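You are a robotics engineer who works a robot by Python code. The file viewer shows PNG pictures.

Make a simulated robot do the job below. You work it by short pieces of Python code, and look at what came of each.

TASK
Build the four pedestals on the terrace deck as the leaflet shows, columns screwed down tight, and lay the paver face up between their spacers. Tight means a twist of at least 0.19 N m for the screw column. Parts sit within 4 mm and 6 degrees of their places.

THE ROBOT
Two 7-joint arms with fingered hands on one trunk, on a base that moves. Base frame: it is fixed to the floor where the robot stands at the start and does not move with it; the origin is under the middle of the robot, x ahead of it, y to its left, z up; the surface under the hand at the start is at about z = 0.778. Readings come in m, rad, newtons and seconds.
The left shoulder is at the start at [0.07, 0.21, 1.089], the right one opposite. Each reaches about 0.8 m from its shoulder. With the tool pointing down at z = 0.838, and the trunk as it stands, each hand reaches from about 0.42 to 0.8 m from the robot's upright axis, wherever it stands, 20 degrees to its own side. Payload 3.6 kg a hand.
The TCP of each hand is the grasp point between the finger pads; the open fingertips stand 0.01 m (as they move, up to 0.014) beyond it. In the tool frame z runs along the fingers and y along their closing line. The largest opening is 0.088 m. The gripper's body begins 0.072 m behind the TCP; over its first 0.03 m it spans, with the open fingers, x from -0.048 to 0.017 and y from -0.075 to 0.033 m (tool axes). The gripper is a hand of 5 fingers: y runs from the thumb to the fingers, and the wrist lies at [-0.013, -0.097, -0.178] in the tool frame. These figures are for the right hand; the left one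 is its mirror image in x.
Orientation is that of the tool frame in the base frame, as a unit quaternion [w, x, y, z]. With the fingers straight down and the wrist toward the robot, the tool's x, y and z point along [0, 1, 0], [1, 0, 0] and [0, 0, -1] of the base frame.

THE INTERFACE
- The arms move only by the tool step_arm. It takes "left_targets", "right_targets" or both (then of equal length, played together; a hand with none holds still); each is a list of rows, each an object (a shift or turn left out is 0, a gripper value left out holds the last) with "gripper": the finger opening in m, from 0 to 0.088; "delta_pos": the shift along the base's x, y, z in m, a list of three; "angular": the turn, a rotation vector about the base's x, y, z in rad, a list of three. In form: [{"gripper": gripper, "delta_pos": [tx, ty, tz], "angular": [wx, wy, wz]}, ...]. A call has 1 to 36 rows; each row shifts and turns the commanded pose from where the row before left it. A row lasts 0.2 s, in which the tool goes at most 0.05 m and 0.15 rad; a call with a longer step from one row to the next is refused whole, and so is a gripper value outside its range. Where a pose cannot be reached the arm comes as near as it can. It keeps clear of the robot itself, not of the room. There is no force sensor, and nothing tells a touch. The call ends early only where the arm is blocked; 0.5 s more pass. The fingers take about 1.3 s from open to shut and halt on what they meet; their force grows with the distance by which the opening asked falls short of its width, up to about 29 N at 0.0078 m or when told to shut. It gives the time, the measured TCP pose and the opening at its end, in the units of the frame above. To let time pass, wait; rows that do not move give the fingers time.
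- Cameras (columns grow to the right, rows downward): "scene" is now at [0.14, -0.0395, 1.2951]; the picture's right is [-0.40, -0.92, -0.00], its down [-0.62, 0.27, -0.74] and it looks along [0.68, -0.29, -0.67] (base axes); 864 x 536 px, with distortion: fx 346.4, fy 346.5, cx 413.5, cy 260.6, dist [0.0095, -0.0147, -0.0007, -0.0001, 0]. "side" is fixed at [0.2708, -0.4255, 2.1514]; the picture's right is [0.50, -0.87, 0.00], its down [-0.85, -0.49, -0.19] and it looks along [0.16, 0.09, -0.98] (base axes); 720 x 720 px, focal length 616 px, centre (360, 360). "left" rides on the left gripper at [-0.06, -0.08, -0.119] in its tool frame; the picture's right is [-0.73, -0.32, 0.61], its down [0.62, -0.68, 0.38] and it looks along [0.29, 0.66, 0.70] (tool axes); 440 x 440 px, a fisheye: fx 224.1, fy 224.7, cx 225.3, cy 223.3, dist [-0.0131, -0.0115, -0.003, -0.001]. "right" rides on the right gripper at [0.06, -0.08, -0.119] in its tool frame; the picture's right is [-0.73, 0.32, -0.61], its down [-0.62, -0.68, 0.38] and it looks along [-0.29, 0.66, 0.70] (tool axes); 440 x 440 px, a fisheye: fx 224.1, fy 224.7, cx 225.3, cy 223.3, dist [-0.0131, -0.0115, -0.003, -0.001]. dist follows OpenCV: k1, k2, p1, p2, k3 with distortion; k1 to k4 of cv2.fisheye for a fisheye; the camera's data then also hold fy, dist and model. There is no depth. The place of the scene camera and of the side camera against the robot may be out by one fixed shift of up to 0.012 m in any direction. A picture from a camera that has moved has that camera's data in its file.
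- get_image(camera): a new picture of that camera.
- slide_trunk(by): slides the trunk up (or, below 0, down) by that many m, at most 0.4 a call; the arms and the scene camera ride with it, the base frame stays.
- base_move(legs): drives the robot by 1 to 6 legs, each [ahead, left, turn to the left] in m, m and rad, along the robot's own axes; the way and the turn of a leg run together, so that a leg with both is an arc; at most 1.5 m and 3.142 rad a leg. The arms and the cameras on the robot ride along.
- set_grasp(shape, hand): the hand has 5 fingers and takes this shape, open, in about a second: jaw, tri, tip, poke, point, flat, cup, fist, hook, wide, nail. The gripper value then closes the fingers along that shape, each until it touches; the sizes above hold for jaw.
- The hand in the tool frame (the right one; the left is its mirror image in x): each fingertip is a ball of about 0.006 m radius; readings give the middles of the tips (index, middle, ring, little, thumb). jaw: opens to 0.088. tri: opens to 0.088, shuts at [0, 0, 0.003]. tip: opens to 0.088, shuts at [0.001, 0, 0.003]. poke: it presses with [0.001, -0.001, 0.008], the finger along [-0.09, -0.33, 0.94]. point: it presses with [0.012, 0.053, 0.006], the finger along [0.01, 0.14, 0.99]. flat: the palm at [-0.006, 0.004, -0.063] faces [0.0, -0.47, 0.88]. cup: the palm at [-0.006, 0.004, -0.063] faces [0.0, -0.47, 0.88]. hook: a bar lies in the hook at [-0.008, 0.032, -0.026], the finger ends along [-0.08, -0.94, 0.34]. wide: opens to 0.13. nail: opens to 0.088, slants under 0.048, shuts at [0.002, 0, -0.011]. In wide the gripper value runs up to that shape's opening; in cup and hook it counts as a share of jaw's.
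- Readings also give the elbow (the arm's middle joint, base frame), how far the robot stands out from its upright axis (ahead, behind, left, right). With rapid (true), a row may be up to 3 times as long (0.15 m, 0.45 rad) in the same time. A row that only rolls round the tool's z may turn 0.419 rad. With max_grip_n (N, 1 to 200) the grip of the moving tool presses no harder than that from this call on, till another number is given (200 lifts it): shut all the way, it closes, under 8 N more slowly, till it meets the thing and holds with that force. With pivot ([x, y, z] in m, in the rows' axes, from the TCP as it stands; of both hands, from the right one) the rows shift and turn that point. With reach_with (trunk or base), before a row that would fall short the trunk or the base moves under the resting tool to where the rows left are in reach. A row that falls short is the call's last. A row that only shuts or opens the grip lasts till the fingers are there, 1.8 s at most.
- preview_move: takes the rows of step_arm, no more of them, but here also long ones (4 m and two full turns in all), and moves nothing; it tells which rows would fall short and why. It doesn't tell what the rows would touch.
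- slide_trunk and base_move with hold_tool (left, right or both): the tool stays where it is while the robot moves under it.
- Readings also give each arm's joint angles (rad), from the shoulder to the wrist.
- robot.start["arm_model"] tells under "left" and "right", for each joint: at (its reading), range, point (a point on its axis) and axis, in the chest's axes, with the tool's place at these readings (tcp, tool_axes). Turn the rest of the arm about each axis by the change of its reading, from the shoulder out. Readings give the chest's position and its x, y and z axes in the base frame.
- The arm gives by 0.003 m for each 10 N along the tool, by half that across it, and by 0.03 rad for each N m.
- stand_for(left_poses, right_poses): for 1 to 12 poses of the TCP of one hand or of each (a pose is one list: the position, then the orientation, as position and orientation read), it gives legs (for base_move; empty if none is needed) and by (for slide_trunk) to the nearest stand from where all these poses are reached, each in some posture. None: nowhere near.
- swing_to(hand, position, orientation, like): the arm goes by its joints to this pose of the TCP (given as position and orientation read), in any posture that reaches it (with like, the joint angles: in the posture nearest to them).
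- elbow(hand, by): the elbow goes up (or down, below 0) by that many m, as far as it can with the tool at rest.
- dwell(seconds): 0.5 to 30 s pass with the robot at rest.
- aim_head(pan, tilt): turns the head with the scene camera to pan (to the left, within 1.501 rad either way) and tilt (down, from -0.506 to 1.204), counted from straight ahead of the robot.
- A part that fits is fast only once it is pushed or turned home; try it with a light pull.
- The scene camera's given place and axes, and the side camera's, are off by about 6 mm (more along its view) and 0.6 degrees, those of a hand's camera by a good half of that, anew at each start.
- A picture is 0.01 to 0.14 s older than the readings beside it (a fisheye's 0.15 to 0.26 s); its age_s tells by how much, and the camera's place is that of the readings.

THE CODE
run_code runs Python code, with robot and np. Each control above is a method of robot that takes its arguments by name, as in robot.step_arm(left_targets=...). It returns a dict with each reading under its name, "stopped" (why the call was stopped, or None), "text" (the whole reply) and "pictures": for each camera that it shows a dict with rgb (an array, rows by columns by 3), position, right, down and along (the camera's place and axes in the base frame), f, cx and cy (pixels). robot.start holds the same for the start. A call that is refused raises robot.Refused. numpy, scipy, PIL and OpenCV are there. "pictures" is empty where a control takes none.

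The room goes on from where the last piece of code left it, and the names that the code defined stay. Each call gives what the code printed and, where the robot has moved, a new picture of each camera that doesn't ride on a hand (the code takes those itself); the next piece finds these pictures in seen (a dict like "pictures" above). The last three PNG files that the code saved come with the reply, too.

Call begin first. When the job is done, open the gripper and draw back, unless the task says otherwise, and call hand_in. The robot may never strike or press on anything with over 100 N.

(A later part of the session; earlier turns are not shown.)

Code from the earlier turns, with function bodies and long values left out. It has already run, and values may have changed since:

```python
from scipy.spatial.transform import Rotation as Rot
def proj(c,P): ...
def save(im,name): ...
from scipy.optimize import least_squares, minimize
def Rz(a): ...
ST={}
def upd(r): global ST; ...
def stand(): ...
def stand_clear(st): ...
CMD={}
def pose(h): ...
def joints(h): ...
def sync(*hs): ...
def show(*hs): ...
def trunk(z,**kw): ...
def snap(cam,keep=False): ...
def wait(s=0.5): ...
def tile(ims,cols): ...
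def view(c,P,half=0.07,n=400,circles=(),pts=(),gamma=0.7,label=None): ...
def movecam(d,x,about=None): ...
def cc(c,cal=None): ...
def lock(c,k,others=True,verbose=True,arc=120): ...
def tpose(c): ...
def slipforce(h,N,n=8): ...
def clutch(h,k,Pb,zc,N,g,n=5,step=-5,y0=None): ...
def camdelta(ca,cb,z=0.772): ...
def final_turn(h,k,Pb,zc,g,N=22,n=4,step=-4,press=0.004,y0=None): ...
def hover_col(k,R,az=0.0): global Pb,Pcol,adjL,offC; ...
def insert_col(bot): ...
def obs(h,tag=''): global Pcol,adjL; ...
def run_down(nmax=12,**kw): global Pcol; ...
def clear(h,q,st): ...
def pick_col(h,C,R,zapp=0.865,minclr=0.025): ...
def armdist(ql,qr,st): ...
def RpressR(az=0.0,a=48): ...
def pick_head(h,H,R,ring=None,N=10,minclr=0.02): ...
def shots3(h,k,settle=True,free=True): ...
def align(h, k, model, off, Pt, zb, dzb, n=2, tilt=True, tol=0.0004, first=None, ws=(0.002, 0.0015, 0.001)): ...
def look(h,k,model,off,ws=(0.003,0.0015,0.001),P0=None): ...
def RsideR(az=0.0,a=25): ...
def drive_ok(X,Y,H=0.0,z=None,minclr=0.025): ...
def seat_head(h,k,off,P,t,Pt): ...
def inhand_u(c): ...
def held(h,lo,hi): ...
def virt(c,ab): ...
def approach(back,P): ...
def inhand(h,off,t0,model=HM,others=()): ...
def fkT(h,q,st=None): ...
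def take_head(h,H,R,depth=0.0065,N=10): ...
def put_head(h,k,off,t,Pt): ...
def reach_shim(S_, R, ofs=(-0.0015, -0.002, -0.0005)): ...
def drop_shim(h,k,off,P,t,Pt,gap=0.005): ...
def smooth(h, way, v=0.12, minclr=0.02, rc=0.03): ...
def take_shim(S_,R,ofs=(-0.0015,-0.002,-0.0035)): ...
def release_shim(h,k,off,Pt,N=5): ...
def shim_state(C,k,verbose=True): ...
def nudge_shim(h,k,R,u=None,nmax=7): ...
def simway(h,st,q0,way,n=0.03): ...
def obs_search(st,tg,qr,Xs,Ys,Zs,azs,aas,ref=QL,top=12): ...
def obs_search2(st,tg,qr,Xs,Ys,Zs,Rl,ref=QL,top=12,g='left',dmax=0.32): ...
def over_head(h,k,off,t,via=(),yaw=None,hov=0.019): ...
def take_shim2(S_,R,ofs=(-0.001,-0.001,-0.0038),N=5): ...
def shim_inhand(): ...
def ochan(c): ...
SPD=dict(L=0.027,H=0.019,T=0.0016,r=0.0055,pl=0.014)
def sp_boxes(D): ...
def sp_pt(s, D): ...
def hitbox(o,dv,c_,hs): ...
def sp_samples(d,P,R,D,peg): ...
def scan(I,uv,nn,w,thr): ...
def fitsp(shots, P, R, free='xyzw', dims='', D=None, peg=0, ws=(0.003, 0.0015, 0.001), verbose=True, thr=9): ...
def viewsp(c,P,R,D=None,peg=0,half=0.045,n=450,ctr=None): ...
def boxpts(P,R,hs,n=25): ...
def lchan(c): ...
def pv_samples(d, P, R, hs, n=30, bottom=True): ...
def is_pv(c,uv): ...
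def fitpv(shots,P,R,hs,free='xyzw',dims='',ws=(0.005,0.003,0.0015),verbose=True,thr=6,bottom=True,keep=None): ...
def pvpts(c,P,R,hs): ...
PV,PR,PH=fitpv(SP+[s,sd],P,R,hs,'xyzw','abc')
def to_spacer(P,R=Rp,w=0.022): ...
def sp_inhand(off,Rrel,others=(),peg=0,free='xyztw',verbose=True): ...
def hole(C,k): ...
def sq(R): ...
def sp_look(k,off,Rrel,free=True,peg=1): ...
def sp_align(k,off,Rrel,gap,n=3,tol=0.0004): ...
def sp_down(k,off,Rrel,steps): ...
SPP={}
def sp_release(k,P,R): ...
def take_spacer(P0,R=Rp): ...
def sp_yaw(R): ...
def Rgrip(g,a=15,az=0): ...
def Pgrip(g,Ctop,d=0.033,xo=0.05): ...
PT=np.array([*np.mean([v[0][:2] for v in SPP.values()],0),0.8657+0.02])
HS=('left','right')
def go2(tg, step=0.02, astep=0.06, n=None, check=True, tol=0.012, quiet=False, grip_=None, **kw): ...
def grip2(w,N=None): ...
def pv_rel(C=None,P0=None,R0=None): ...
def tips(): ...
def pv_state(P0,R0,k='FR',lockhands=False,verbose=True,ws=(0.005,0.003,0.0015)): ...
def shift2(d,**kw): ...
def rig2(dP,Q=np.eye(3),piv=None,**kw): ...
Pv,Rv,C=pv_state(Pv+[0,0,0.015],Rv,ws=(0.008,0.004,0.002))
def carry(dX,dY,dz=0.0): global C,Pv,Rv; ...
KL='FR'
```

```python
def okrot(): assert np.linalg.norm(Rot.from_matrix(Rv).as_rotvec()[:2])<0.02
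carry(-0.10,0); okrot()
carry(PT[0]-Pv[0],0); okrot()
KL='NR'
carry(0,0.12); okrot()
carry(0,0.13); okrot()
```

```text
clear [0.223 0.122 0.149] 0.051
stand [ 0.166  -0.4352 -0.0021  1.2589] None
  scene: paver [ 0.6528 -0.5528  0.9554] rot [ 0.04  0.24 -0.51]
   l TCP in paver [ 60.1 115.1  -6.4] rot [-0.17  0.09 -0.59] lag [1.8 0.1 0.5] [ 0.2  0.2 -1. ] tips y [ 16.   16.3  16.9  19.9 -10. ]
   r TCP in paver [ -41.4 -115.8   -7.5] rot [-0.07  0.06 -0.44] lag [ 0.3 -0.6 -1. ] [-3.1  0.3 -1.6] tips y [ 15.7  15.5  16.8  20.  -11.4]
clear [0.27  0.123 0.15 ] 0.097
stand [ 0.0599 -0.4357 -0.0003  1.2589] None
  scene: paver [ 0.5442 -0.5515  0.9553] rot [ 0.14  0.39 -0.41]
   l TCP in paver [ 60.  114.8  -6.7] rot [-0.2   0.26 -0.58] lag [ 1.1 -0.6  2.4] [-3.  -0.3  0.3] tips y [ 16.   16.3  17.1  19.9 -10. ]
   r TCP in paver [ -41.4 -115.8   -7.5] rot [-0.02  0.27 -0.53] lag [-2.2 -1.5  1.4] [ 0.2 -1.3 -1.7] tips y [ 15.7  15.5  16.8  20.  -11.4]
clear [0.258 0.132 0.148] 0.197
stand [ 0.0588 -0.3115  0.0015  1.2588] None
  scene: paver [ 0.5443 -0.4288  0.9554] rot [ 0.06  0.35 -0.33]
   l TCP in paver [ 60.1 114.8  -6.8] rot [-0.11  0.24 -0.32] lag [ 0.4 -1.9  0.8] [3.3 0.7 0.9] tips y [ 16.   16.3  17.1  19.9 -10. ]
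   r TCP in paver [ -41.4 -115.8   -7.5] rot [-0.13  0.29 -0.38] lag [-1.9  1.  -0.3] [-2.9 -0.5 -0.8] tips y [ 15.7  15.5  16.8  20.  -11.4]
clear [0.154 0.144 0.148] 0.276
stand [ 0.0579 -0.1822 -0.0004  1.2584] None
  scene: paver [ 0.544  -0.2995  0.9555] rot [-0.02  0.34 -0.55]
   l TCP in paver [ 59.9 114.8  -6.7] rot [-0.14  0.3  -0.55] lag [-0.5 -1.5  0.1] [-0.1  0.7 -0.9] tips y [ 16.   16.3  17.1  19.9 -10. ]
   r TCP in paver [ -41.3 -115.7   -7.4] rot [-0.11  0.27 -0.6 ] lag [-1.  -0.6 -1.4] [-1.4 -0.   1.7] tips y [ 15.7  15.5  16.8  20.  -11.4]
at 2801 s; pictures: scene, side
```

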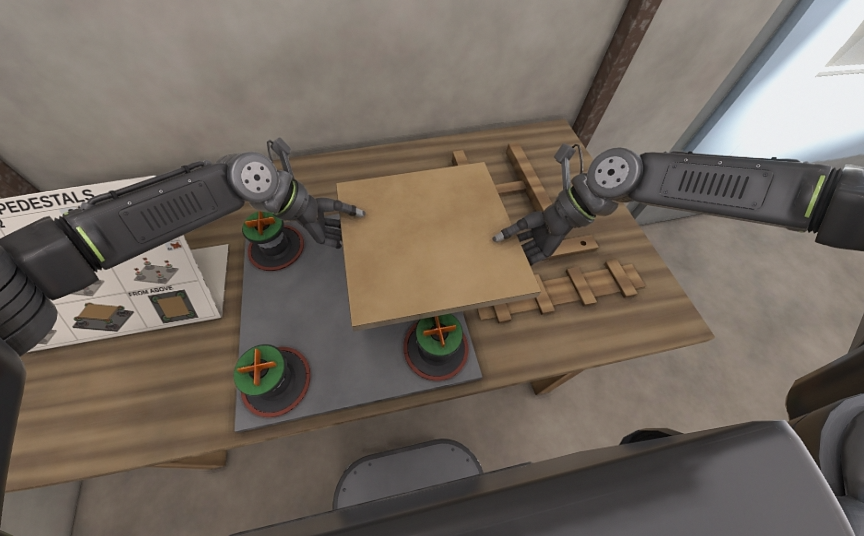

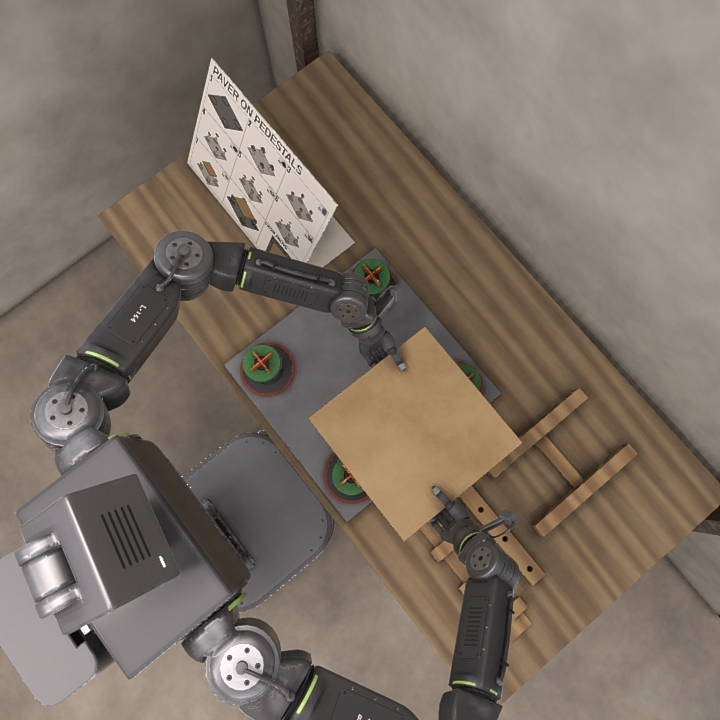

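```python
KL='NL'
carry(0,0.11); okrot()
carry(PT[0]-Pv[0],PT[1]-Pv[1]); okrot(); show()
for dz in (0.03,0.05,0.07): print(dz,[np.round(clear(g,joints(g),(*stand()[:3],stand()[3]-dz)),3) for g in HS])
save(tile([C[0]['rgb'],C[1]['rgb']],2),'v.png')
```

```text
clear [0.082 0.133 0.149] 0.276
stand [ 0.0597 -0.0751 -0.0031  1.2588] None
  scene: paver [ 0.5436 -0.1915  0.9558] rot [ 0.02  0.41 -0.67]
   l TCP in paver [ 59.9 114.9  -6.5] rot [-0.12  0.37 -0.68] lag [ 1.7  0.3 -0.7] [-0.7 -1.4  0.2] tips y [ 16.   16.3  17.1  19.9 -10. ]
   r TCP in paver [ -41.2 -115.8   -7.4] rot [-0.05  0.29 -0.69] lag [-0.9  0.9 -0. ] [ 1.8 -1.  -1.2] tips y [ 15.7  15.5  16.8  20.  -11.4]
clear [0.054 0.134 0.149] 0.249
stand [ 0.0607 -0.0144 -0.0017  1.2584] None
  scene: paver [ 0.5453 -0.1334  0.956 ] rot [ 0.01  0.48 -0.62]
   l TCP in paver [ 60.  114.9  -6.7] rot [-0.2   0.4  -0.59] lag [-0.2 -1.5  1.6] [ 2.2  0.9 -0.3] tips y [ 16.   16.3  17.1  19.9 -10. ]
   r TCP in paver [ -41.3 -115.8   -7.4] rot [-0.08  0.39 -0.65] lag [-1.6 -1.4  0.5] [ 2.6  1.5 -1.1] tips y [ 15.7  15.5  16.8  20.  -11.4]
L [ 0.6068 -0.0185  0.9472] ypr [83.2 73.3 -6.1] w 0.0143 err mm [-1.7 -1.1 -0.4] mrad [ 3 -1 -1] q [ 1.25  0.54 -1.61  1.39  1.83 -0.86  2.2 ] clr [0.052 0.141 0.148]
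R [ 0.5031 -0.249   0.9485] ypr [-85.   72.2   6.2] w 0.0113 err mm [-0.3 -1.3 -0.2] mrad [ 3  0 -3] q [ 1.44  1.23 -1.93  1.78  2.09 -0.82  1.76] clr [0.416 0.14  0.151]
0.03 [array([0.038, 0.115, 0.118]), array([0.412, 0.112, 0.121])]
0.05 [array([0.033, 0.098, 0.098]), array([0.409, 0.095, 0.101])]
0.07 [array([0.03 , 0.082, 0.078]), array([0.407, 0.078, 0.081])]
at 2806 s; pictures: scene, side, v.png
```

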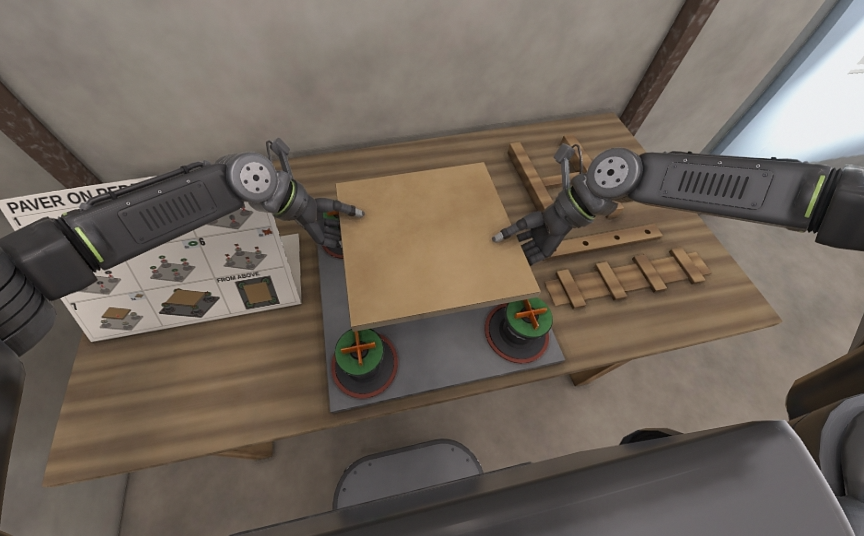

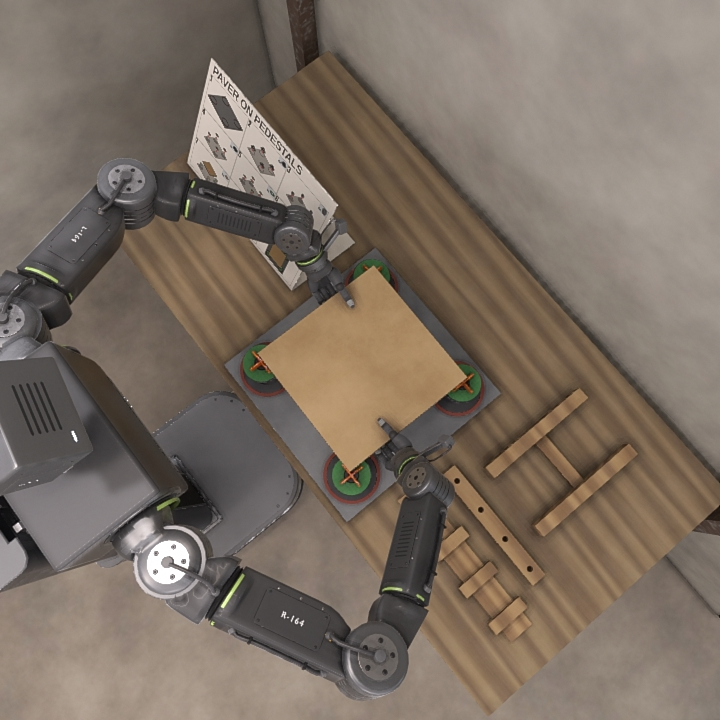

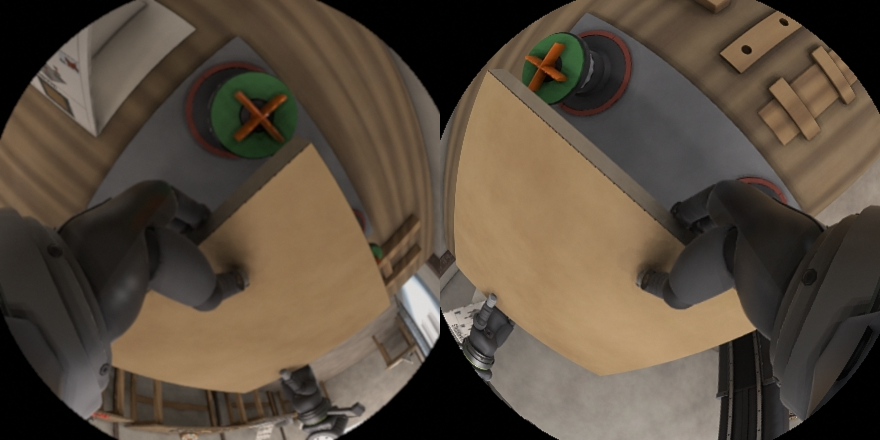

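```python
def joint(C,P,R,verbose=True,ws=(0.003,0.0015,0.001),dims=False):
    # paver pose against the known spacers; every camera may shift a little
    for c_,kk in zip(C,('FL','FR','NL','NL')): lock(c_,kk,verbose=False,others=c_['name'] in('scene','side'))
    D0=[cc(c_) for c_ in C]; AB=[np.array([*SPP[kk][0][:2],0.88]) for kk in ('FL','FR')]+[PT,PT]
    sig=[np.r_[[0.002]*3,[0.005]*3]]*2+[np.r_[[0.0006]*3,[0.001]*3]]*2
    x=np.zeros(6+6*len(C)); P=np.array(P); hs=PH
    def un(x): return P+x[:3],Rot.from_rotvec(x[3:6]).as_matrix()@R,[movecam(d,x[6+6*i:12+6*i],AB[i]) for i,d in enumerate(D0)]
    for w in ws:
        Q,Ro,Ds=un(x); E=[]
        for i,(c_,d) in enumerate(zip(C,Ds)):
            s,uv,nn,dist=pv_samples(d,Q,Ro,hs); q,ok=scan(lchan(c_),uv,nn,max(1.5,w*d['f']/dist.mean()),6); ok&=is_pv(c_,q-nn*2.0)
            ok&=~((np.abs(s[:,0])>0.8)&(np.abs(s[:,1])>0.8)&((Q[2]<0.904)|(s[:,2]<0)|(i>1))); E.append((i,'pv',s[ok],q[ok],nn[ok]))
            for kk,(Ps,Rs_) in SPP.items():
                if i<2 and kk!=('FL','FR')[i]: continue
                s,uv,nn,dist=sp_samples(d,Ps,Rs_,SPD,0)
                if not len(s): continue
                W=Ps+sp_pt(s,SPD)@Rs_.T; o=Ro.T@(d['position']-Q); dv=(W-d['position'])@Ro; c0=np.array([0,0,-0.01]); hb=np.array([0.1515,0.1515,0.0115])
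                with np.errstate(all='ignore'): t1=(c0-hb-o)/dv; t2=(c0+hb-o)/dv
                tn=np.minimum(t1,t2).max(1); hid=(tn<=np.maximum(t1,t2).min(1))&(tn<1.0)
                q,ok=scan(ochan(c_),uv,nn,max(1.5,w*d['f']/dist.mean()),9); ok&=~hid
                if ok.sum()>8: E.append((i,kk,W[ok],q[ok],nn[ok]))
        def raws(x):
            Q,Ro,Ds=un(x); return [((proj(Ds[i],Q+(s*hs)@Ro.T if kk=='pv' else s)-q)*nn).sum(1) for i,kk,s,q,nn in E]
        def res(x):
            r=np.concatenate(raws(x))/0.4; return np.concatenate([r/(1+r*r)**0.375*0.5,x[6:]/np.concatenate(sig[:len(C)])])
        x=least_squares(res,x,x_scale=1e-3).x
    Q,Ro,Ds=un(x)
    if verbose>1:
        for (i,kk,s,q,nn),r in zip(E,raws(x)): print('   ',C[i]['name'],kk,len(r),round(float(np.median(np.abs(r))),2),end=';')
        print(); print(np.round(x[6:].reshape(-1,6)*1000,1))
    gaps={}
    for kk,(Ps,Rs_) in SPP.items():
        sg=np.sign(Ps[:2]-PT[:2]); cb=Q+Ro@np.array([sg[0]*0.1495,sg[1]*0.1495,-0.02]); gaps[kk]=np.round(np.r_[sg*(Ps[:2]-cb[:2])-0.0015,cb[2]-0.8656]*1000,1).tolist()
    if verbose: print('  paver',np.round((Q-PT)*1000,1),'rot',np.round(np.degrees(Rot.from_matrix(Ro).as_rotvec()),2),'gaps x,y, height',gaps)
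    return Q,Ro
yaws=[np.arctan2(*(SPP[a][0]-SPP[b][0])[1::-1]) for a,b in (('FL','NL'),('FR','NR'))]+[np.arctan2(*(SPP[a][0]-SPP[b][0])[1::-1])-np.pi/2 for a,b in (('FL','FR'),('NL','NR'))]
RPT=Rz(np.mean(yaws)); print('target yaw',np.degrees(yaws))
rig2((PT-Pv)*[1,1,0],RPT@Rv.T,Pv,step=0.003,astep=0.006); Pv=np.array([PT[0],PT[1],Pv[2]]); Rv=RPT
carry(0,0,0.9145-Pv[2])
Pj,Rj=joint(C,Pv,Rv,verbose=2)
def corners(C,half=0.045,n=380):
    s,sd=C[2],C[3]; f=lambda kk:SPP[kk][0]+[0,0,0.012]
    return [view(C[0],f('FL'),half,n),view(C[1],f('FR'),half,n),view(s,f('NL'),half,n),view(s,f('NR'),half,n)]
save(tile(corners(C)+[view(C[3],SPP[kk][0]+[0,0,0.012],0.045,380) for kk in ('FL','FR','NL','NR')],4),'v.png')
```

```text
target yaw [0.3456 0.2698 0.028  0.0287]
stand [ 0.0604 -0.0166 -0.0021  1.2156]
  scene: paver [ 0.5443 -0.1335  0.9148] rot [ 0.17 -0.05  0.12]
   l TCP in paver [ 60.  114.6  -6.8] rot [-0.14 -0.13  0.17] lag [0.6 0.  3. ] [ 0.1 -0.1 -1.2] tips y [ 16.   16.3  17.1  19.9 -10. ]
   r TCP in paver [ -41.5 -115.7   -7.5] rot [-0.1  -0.09  0.02] lag [-0.6  0.3 -0.1] [-1.6 -0.1 -1.7] tips y [ 15.7  15.5  16.8  20.  -11.4]
    left pv 97 0.14;    left FL 69 0.28;    right pv 114 0.14;    right FR 64 0.14;    scene pv 116 0.12;    scene FR 11 0.19;    scene FL 19 0.13;    scene NL 75 0.15;    scene NR 71 0.12;    side pv 94 0.21;    side FR 59 0.58;    side FL 42 0.18;    side NL 59 0.6;    side NR 81 0.72;
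[[-0.  -0.2 -0.8  2.  -2.3 -1.7]
 [ 0.1 -0.1 -0.2 -0.6 -1.1 -1.3]
 [-0.1 -0.1 -0.2 -0.1  0.2  0.1]
 [ 0.2  0.1 -0.5 -0.1  0.1 -0.2]]
  paver [ 0.1  0.5 27.8] rot [-0.1  -0.17  0.01] gaps x,y, height {'FR': [1.2, 1.6, 28.6], 'FL': [1.1, 2.1, 28.1], 'NL': [1.5, 0.4, 27.2], 'NR': [1.4, 2.9, 27.7]}
at 2809 s; pictures: scene, side, v.png
```

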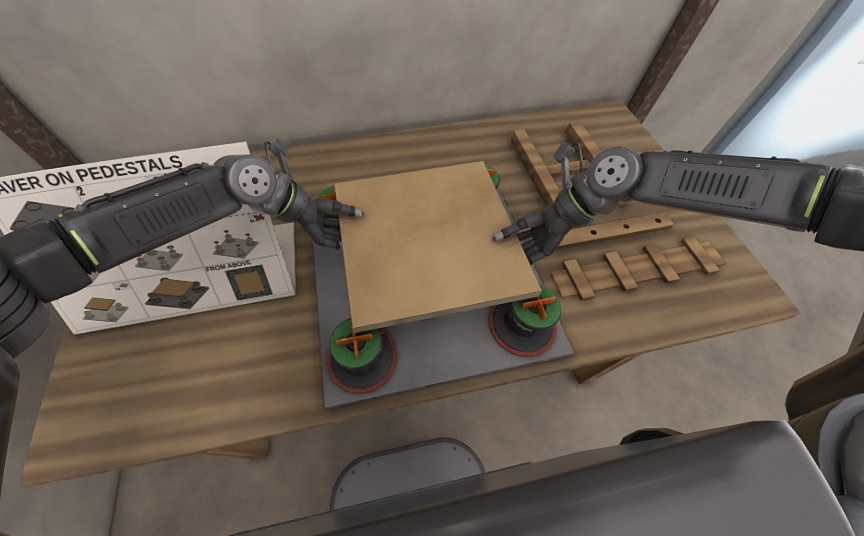

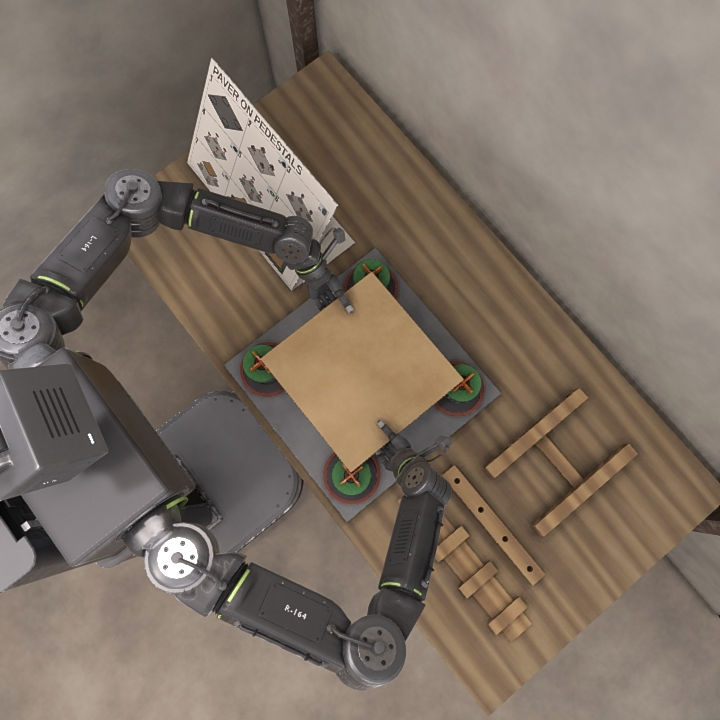

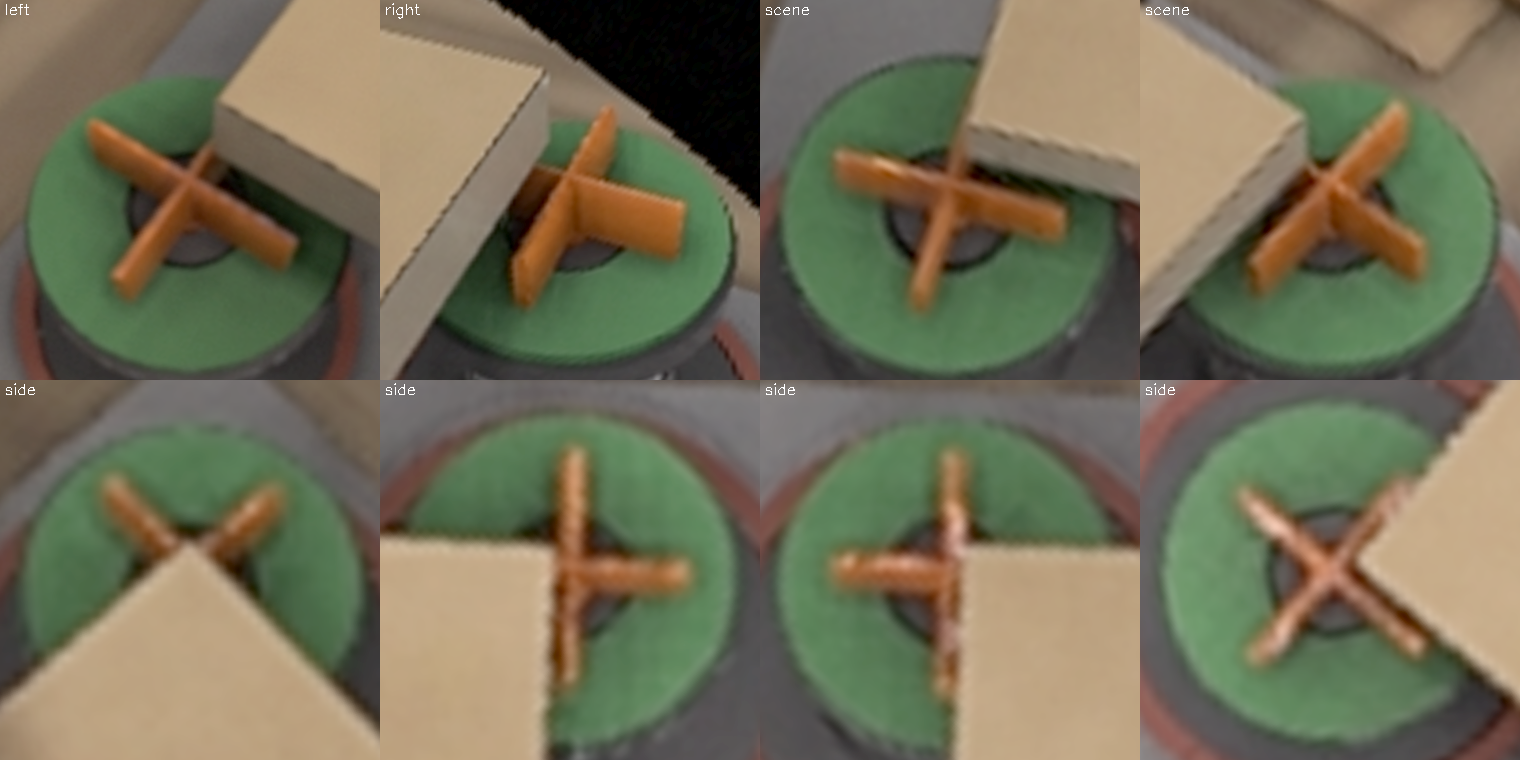

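```python
def shots4():
    wait(); return [snap('left'),snap('right'),snap('scene'),snap('side')]
def trim(P,R,dz=0.0):
    Q=RPT@R.T; cb=P+R@[0,0,-0.02]; e=np.r_[(PT-cb)[:2],dz]
    rig2(e,Q,cb,step=0.002,astep=0.004); return cb+e+[0,0,0.02],RPT
def lower(dz):
    upd(robot.slide_trunk(by=-float(dz)))
    for g in HS: CMD[g]=(CMD[g][0]-[0,0,dz],CMD[g][1])
P_,R_=trim(Pj,Rj); C=shots4(); Pj,Rj=joint(C,P_,R_)
dz=Pj[2]-0.02-0.8855; lower(dz); C=shots4(); Pj,Rj=joint(C,Pj-[0,0,dz],Rj)
C=shots4(); Pj,Rj=joint(C,Pj,Rj,verbose=2)
save(tile(corners(C),4),'v.png'); show()
```

```text
paver [ 0.3  0.4 27.1] rot [-0.25 -0.08  0.14] gaps x,y, height {'FR': [0.7, 1.7, 28.0], 'FL': [1.2, 2.0, 26.8], 'NL': [1.4, 0.9, 26.4], 'NR': [2.0, 2.4, 27.7]}
  paver [ 0.4  0.3 19.5] rot [-0.24 -0.08  0.08] gaps x,y, height {'FR': [0.7, 1.4, 20.5], 'FL': [1.0, 2.3, 19.2], 'NL': [1.6, 0.8, 18.8], 'NR': [1.9, 2.5, 20.1]}
    left pv 97 0.1;    left FL 68 0.27;    right pv 115 0.15;    right FR 63 0.16;    scene pv 117 0.14;    scene FR 15 0.16;    scene FL 39 0.23;    scene NL 65 0.17;    scene NR 70 0.14;    side pv 93 0.22;    side FR 61 0.63;    side FL 45 0.19;    side NL 60 0.54;    side NR 82 0.69;
[[ 0.2 -0.3 -1.2  1.3 -1.7 -3.4]
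 [ 0.5  0.2 -0.3 -2.3 -0.7 -1.9]
 [-0.  -0.1 -0.3 -0.   0.1  0. ]
 [ 0.3  0.1 -0.5 -0.1  0.1 -0.2]]
  paver [ 0.4  0.5 19.7] rot [-0.2  -0.09  0.12] gaps x,y, height {'FR': [0.6, 1.8, 20.5], 'FL': [1.1, 1.9, 19.5], 'NL': [1.5, 0.7, 19.0], 'NR': [2.0, 2.6, 20.0]}
L [ 0.6047 -0.0198  0.8994] ypr [82.  73.3 -8.2] w 0.0143 err mm [0.1 0.1 0.1] mrad [ 0 -4 -5] q [ 1.25  0.55 -1.61  1.42  1.8  -0.84  2.23] clr [0.035 0.1   0.099]
R [ 0.5055 -0.2505  0.8984] ypr [-83.4  72.1   6.8] w 0.0113 err mm [ 2.  -0.2 -0.3] mrad [-1  0  4] q [ 1.41  1.23 -1.9   1.76  2.09 -0.84  1.74] clr [0.41  0.097 0.1  ]
at 2812 s; pictures: scene, side, v.png
```

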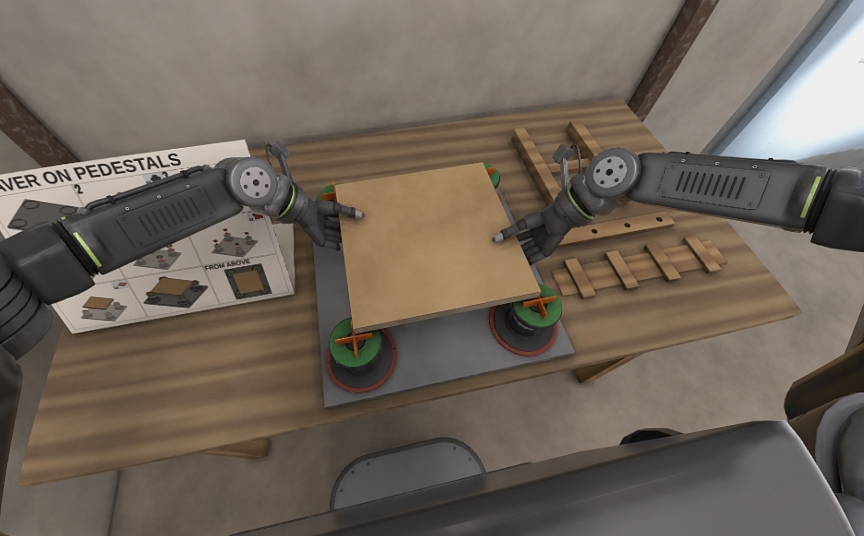

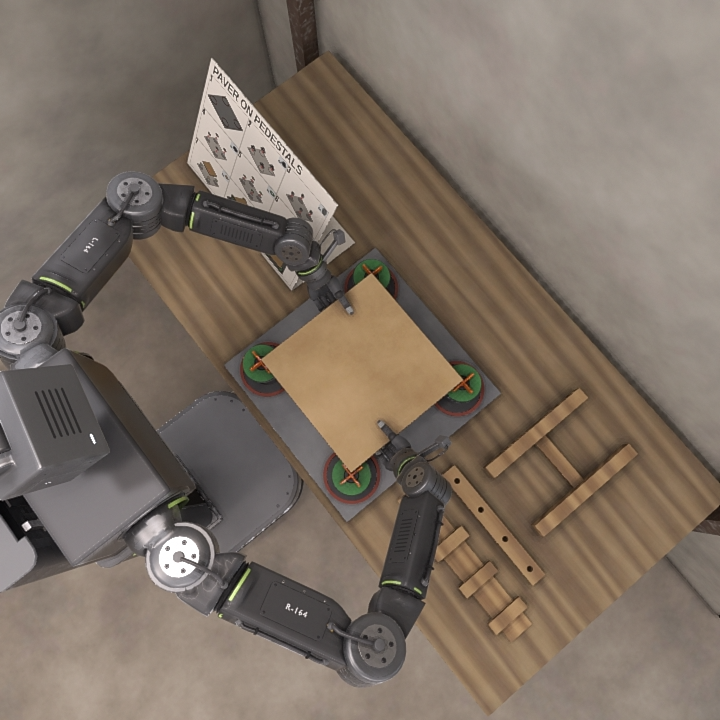

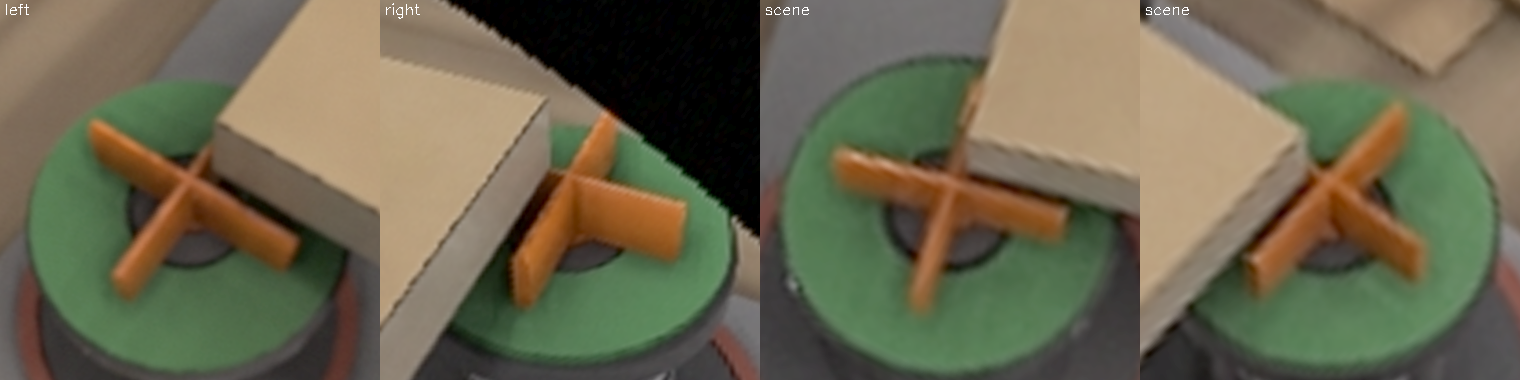

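```python
for i in range(3):
    P_,R_=trim(Pj,Rj); C=shots4(); Pj,Rj=joint(C,P_,R_)
    if np.abs((Pj-PT)[:2]).max()<0.0003 and abs(Rot.from_matrix(RPT@Rj.T).as_rotvec()[2])<0.0018: break
```

```text
paver [ 0.   0.3 19.7] rot [0.14 0.18 0.05] gaps x,y, height {'FR': [1.3, 1.5, 18.9], 'FL': [1.4, 2.2, 19.7], 'NL': [1.2, 0.6, 20.6], 'NR': [1.3, 2.7, 19.9]}
  paver [ 0.1 -0.3 19.7] rot [0.02 0.23 0.16] gaps x,y, height {'FR': [0.9, 1.1, 19.2], 'FL': [1.6, 2.6, 19.3], 'NL': [1.0, 1.6, 20.5], 'NR': [1.7, 1.7, 20.4]}
  paver [-0.7 -0.4 19.4] rot [ 0.02 -0.17  0.24] gaps x,y, height {'FR': [1.4, 1.3, 19.9], 'FL': [2.5, 2.4, 20.0], 'NL': [0.1, 1.8, 19.1], 'NR': [1.2, 1.5, 19.0]}
at 2816 s; pictures: scene, side
```

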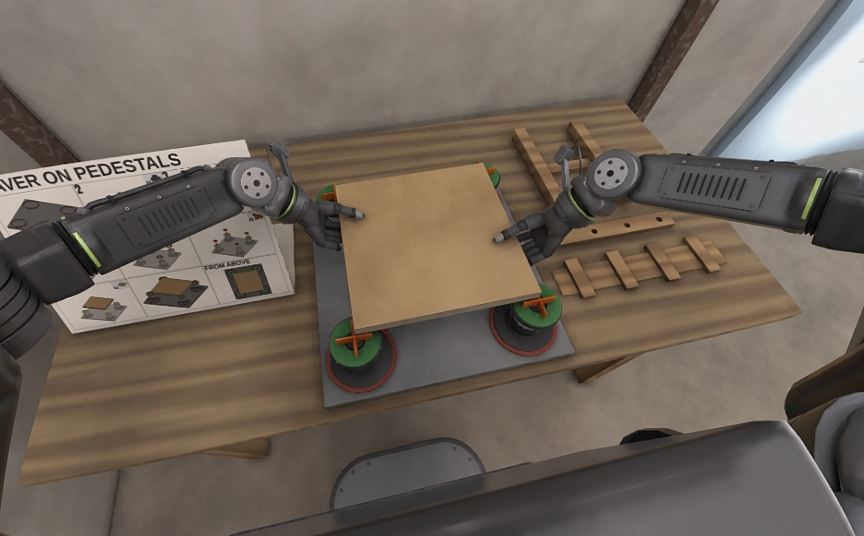

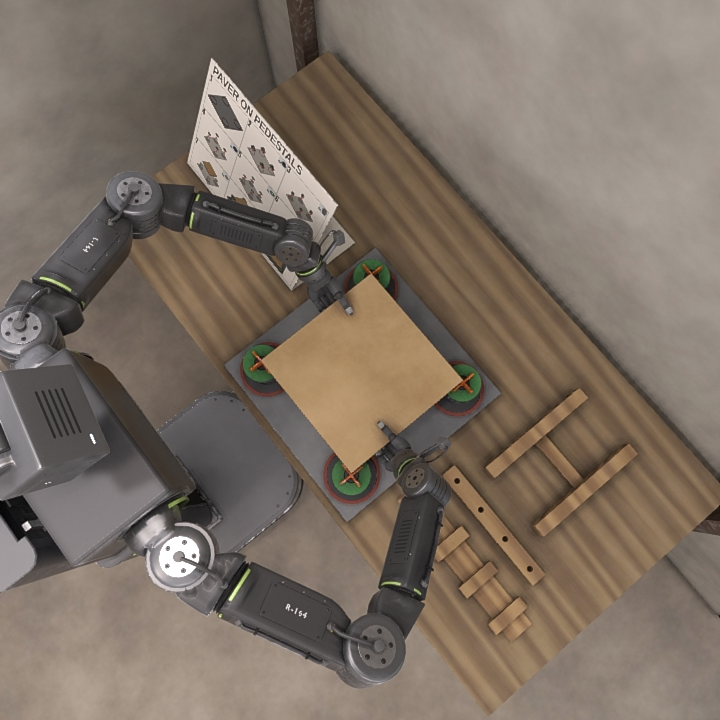

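```python
def gapsof(Q,Ro):
    o=[]
    for kk,(Ps,Rs_) in SPP.items():
        sg=np.sign(Ps[:2]-PT[:2]); cb=Q+Ro@np.array([sg[0]*0.1495,sg[1]*0.1495,-0.02]); o.append(np.r_[sg*(Ps[:2]-cb[:2])-0.0015,cb[2]-0.8656])
    return np.array(o)
def trim2(P,R,g=0.5,dz=0.0):
    rv=Rot.from_matrix(Rz(np.radians(0.12))@R.T).as_rotvec()*g; cb=P+R@[0,0,-0.02]; e=np.r_[(PT-cb)[:2]*g,dz]
    rig2(e,Rot.from_rotvec(rv).as_matrix(),cb,step=0.002,astep=0.004); return P+e,Rot.from_rotvec(rv).as_matrix()@R
for i in range(8):
    P_,R_=trim2(Pj,Rj,0.55); C=shots4(); Pj,Rj=joint(C,P_,R_)
    if gapsof(Pj,Rj)[:,:2].min()>0.00085: break
```

```text
paver [-0.4 -0.4 19.4] rot [-0.07 -0.14  0.35] gaps x,y, height {'FR': [0.8, 1.5, 20.1], 'FL': [2.5, 2.2, 19.7], 'NL': [0.1, 2.2, 19.0], 'NR': [1.8, 1.1, 19.3]}
  paver [ 0.1 -0.  19.5] rot [-0.09 -0.12  0.12] gaps x,y, height {'FR': [1.0, 1.3, 20.2], 'FL': [1.5, 2.4, 19.7], 'NL': [1.2, 1.2, 19.1], 'NR': [1.7, 2.1, 19.6]}
at 2818 s; pictures: scene, side
```

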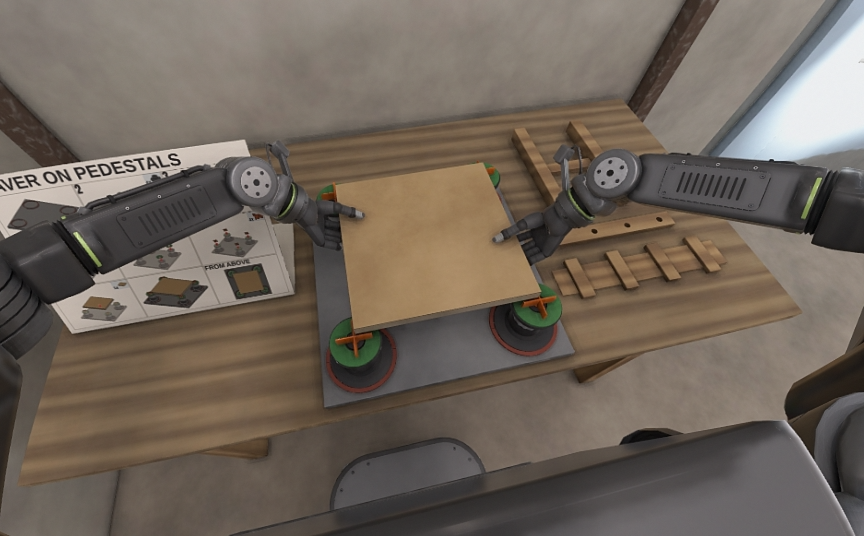

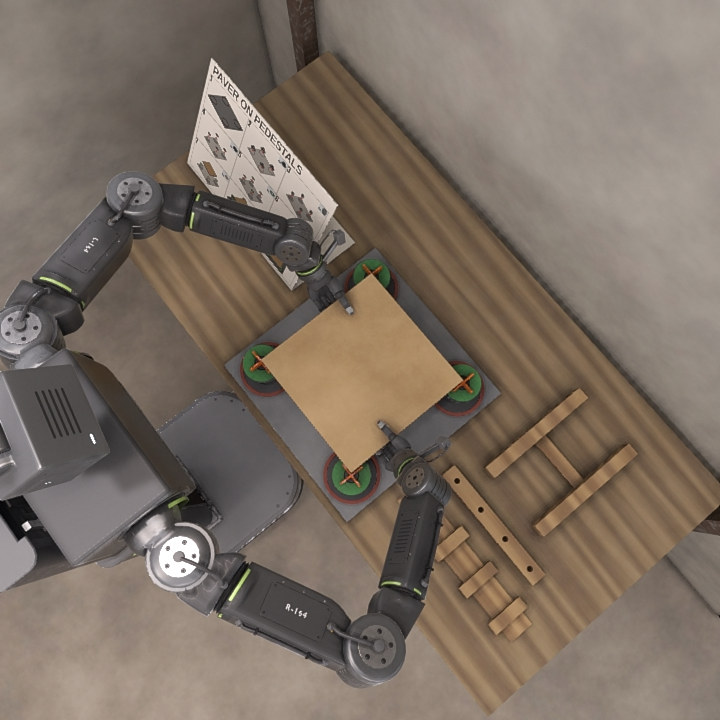

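```python
lower(0.006); C=shots4(); Pj,Rj=joint(C,Pj-[0,0,0.006],Rj); tips()
save(tile(corners(C),4),'v.png')
```

```text
paver [ 0.1 -0.1 13.9] rot [-0.08 -0.11  0.07] gaps x,y, height {'FR': [1.0, 1.1, 14.5], 'FL': [1.2, 2.6, 14.1], 'NL': [1.4, 1.1, 13.5], 'NR': [1.6, 2.2, 13.9]}
left w 0.0143 y [ 16.   16.3  17.1  19.9 -10. ] z [ 3.4  4.5  0.2 -9.2  1. ]
right w 0.0114 y [ 15.7  15.5  16.8  20.  -11.1] z [ 4.2  5.2  0.  -9.4  0.5]
at 2819 s; pictures: scene, side, v.png
```

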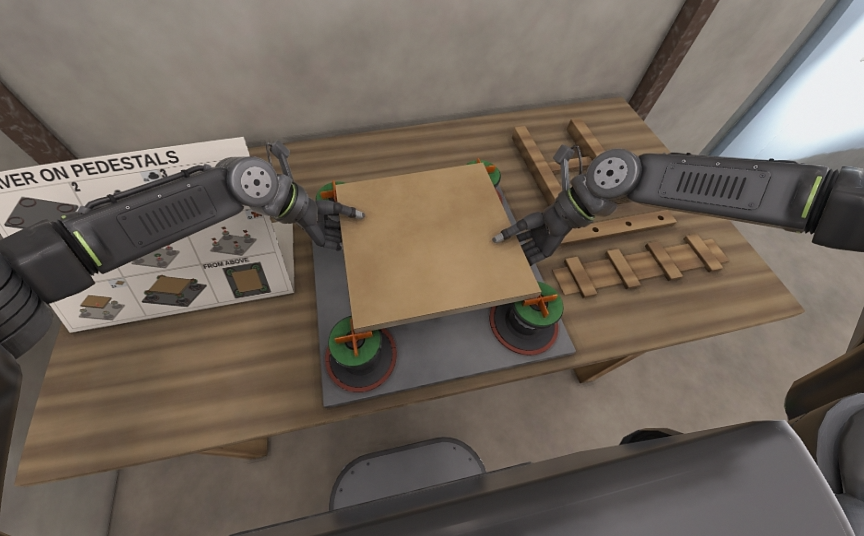

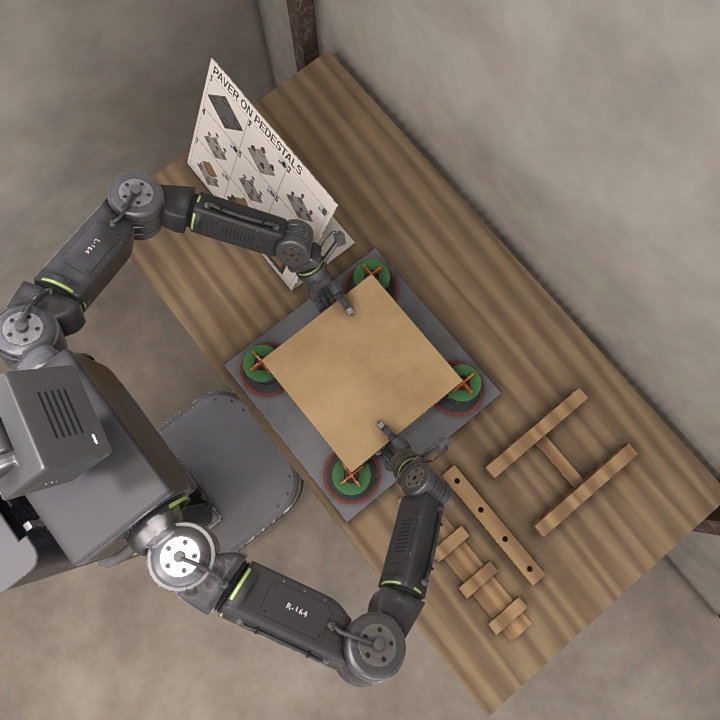

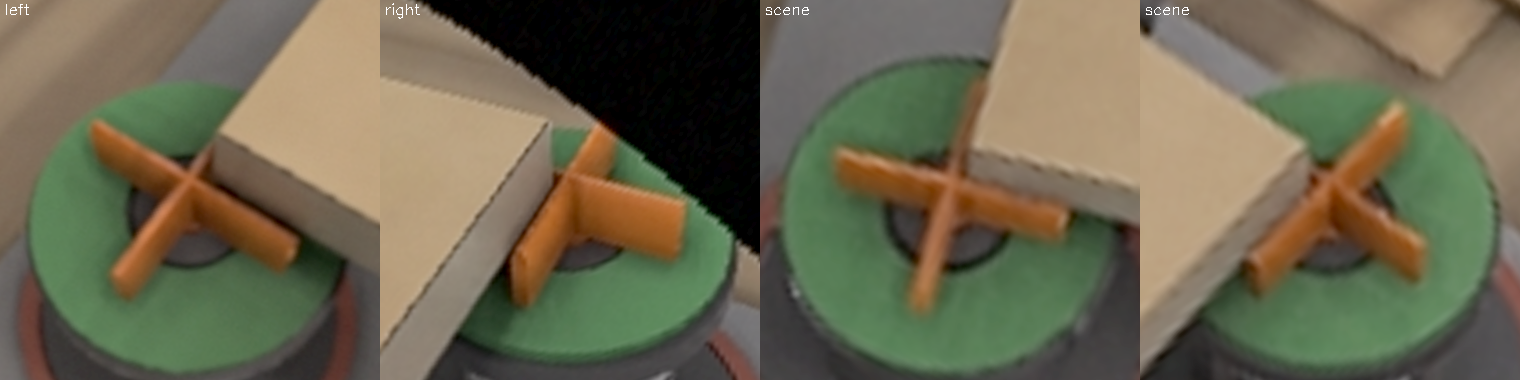

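```python
for dz in (0.006,0.005,0.003,0.002):
    z0=Pj[2]; lower(dz); C=shots4(); Pj,Rj=joint(C,Pj-[0,0,min(dz,Pj[2]-0.8857)],Rj); tips()
    if np.linalg.norm(Rot.from_matrix(Rj).as_rotvec()[:2])>0.008 or (z0-Pj[2]<0.4*dz): break
save(tile(corners(C),4),'v.png')
```

```text
paver [0.4 0.1 8. ] rot [-0.07 -0.07  0.23] gaps x,y, height {'FR': [0.3, 1.7, 8.5], 'FL': [1.4, 2.0, 8.1], 'NL': [1.3, 1.4, 7.8], 'NR': [2.3, 1.9, 8.1]}
left w 0.0143 y [ 16.   16.3  17.1  19.9 -10. ] z [ 3.4  4.5  0.2 -9.2  1. ]
right w 0.0114 y [ 15.7  15.5  16.8  20.  -11.1] z [ 4.2  5.2  0.  -9.4  0.5]
  paver [0.3 0.  3.3] rot [-0.07 -0.04  0.24] gaps x,y, height {'FR': [0.5, 1.6, 3.7], 'FL': [1.6, 2.1, 3.3], 'NL': [1.0, 1.5, 3.1], 'NR': [2.1, 1.8, 3.4]}
left w 0.0143 y [ 16.   16.3  17.1  19.9 -10. ] z [ 3.4  4.5  0.2 -9.2  1. ]
right w 0.0114 y [ 15.7  15.5  16.8  19.9 -11.1] z [  4.2   5.2   0.  -10.7   0.5]
  paver [-0.  -0.1  0.4] rot [-0.13 -0.01  0.19] gaps x,y, height {'FR': [0.9, 1.4, 0.8], 'FL': [1.7, 2.3, 0.1], 'NL': [0.9, 1.5, 0.1], 'NR': [1.7, 1.8, 0.8]}
left w 0.0143 y [ 16.   16.3  17.1  19.9 -10. ] z [ 3.4  4.5  0.2 -9.2  1. ]
right w 0.0114 y [ 15.7  15.5  16.8  19.9 -11.1] z [  4.2   5.2   0.  -10.7   0.5]
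  paver [ 0.3 -0.2 -0.4] rot [-0.18 -0.04  0.14] gaps x,y, height {'FR': [0.7, 1.2, 0.2], 'FL': [1.3, 2.5, -0.7], 'NL': [1.3, 1.4, -0.9], 'NR': [1.9, 1.9, 0.1]}
left w 0.0143 y [ 16.   16.3  17.1  19.9 -10. ] z [ 3.4  4.5  0.2 -9.2  1. ]
right w 0.0113 y [ 15.7  15.5  15.1  19.3 -11. ] z [  4.2   5.2   0.4 -10.2   1.5]
at 2824 s; pictures: scene, side, v.png
```

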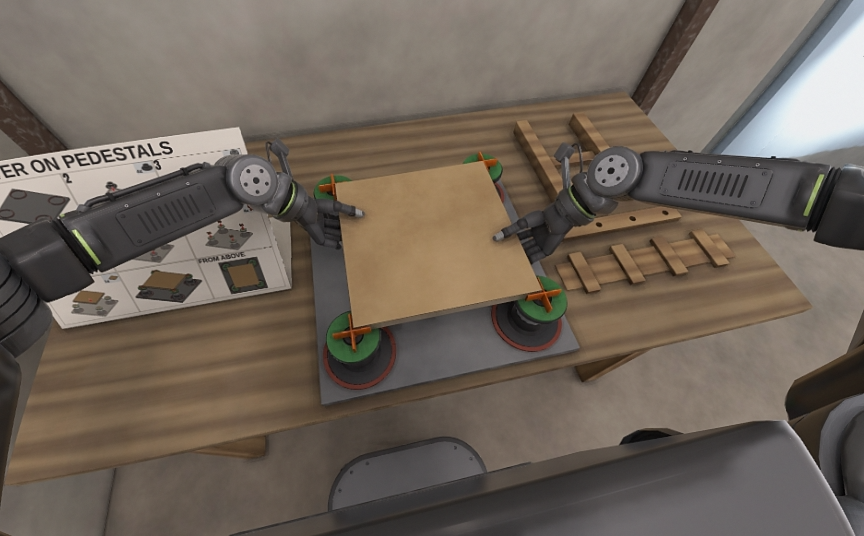

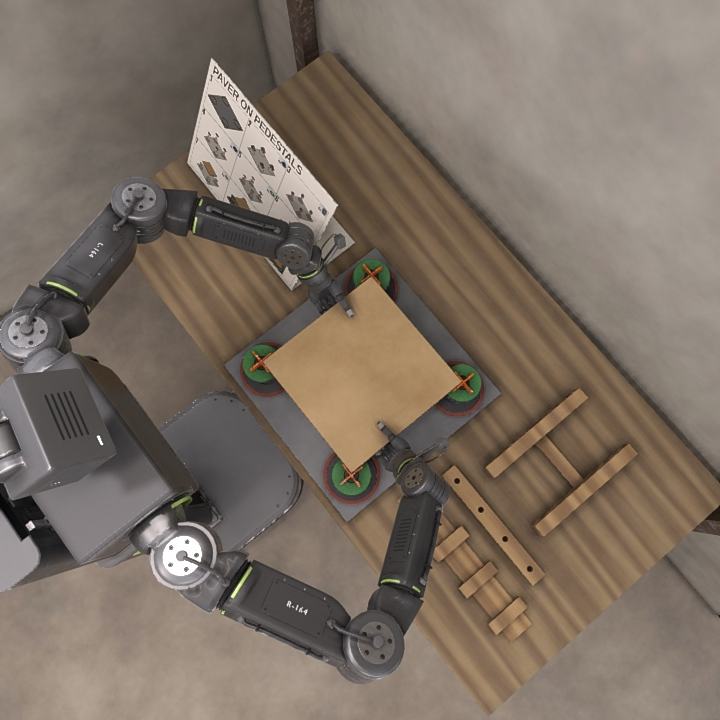

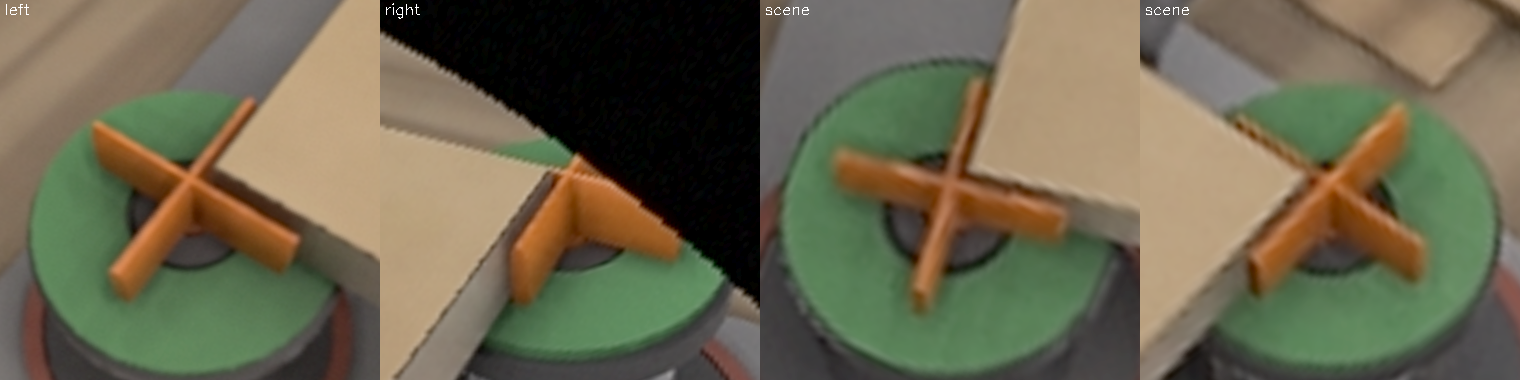

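```python
lower(0.002); C=shots4(); Pj,Rj=joint(C,Pj,Rj); tips()
for c_ in C[:2]: Pc,Rc=tpose(c_); print(c_['name'],np.round((Pc-Pj)*1000,1))
assert gapsof(Pj,Rj)[:,2].max()<0.0012
grip2(0.0,12); wait(); tips()
for w in (0.02,0.026,0.033,0.042): grip2(w,12)
C=shots4(); Pj,Rj=joint(C,Pj,Rj); tips()
for c_ in C[:2]: Pc,Rc=tpose(c_); print(c_['name'],np.round((Pc-Pj)*1000,1))
save(tile(corners(C)+[view(C[0],pose('left')[0],0.07,380),view(C[1],pose('right')[0],0.07,380),view(C[2],pose('left')[0],0.1,380),view(C[2],pose('right')[0],0.1,380)],4),'v.png')
```

```text
paver [ 0.1 -0.1 -0.2] rot [-0.17  0.    0.18] gaps x,y, height {'FR': [0.9, 1.3, 0.3], 'FL': [1.6, 2.4, -0.6], 'NL': [1.0, 1.5, -0.6], 'NR': [1.8, 1.8, 0.3]}
left w 0.0143 y [ 16.   16.3  16.6  19.9 -11.2] z [ 3.4  4.5 -0.3 -9.2  0.8]
right w 0.0112 y [ 15.4  13.5  15.1  19.3 -12.7] z [  3.6   4.9   0.4 -10.2   2.2]
left [ 59.5 115.3  -6.1]
right [ -41.4 -116.    -7.1]
left w 0.0156 y [ 16.3  16.1  17.4  19.5 -12.1] z [  4.4   3.9   0.7 -10.7   1.9]
right w 0.014 y [ 14.8  15.   15.1  18.6 -12.9] z [  4.    5.    0.4 -10.2   2.3]
  paver [ 0.  -0.3 -0.1] rot [-0.12 -0.02  0.16] gaps x,y, height {'FR': [0.9, 1.1, 0.3], 'FL': [1.7, 2.6, -0.3], 'NL': [1.0, 1.6, -0.4], 'NR': [1.7, 1.7, 0.2]}
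left w 0.0419 y [ 26.5  27.1  27.8  29.9 -27.7] z [ 3.4  3.1  0.9 -9.5  1.3]
right w 0.0401 y [ 26.7  26.7  26.8  28.8 -28.1] z [ 2.2  4.3  0.3 -9.8  3.5]
left [ 59.7 115.3  -8.8]
right [ -41.  -116.   -10.5]
at 2832 s; pictures: scene, side, v.png
```

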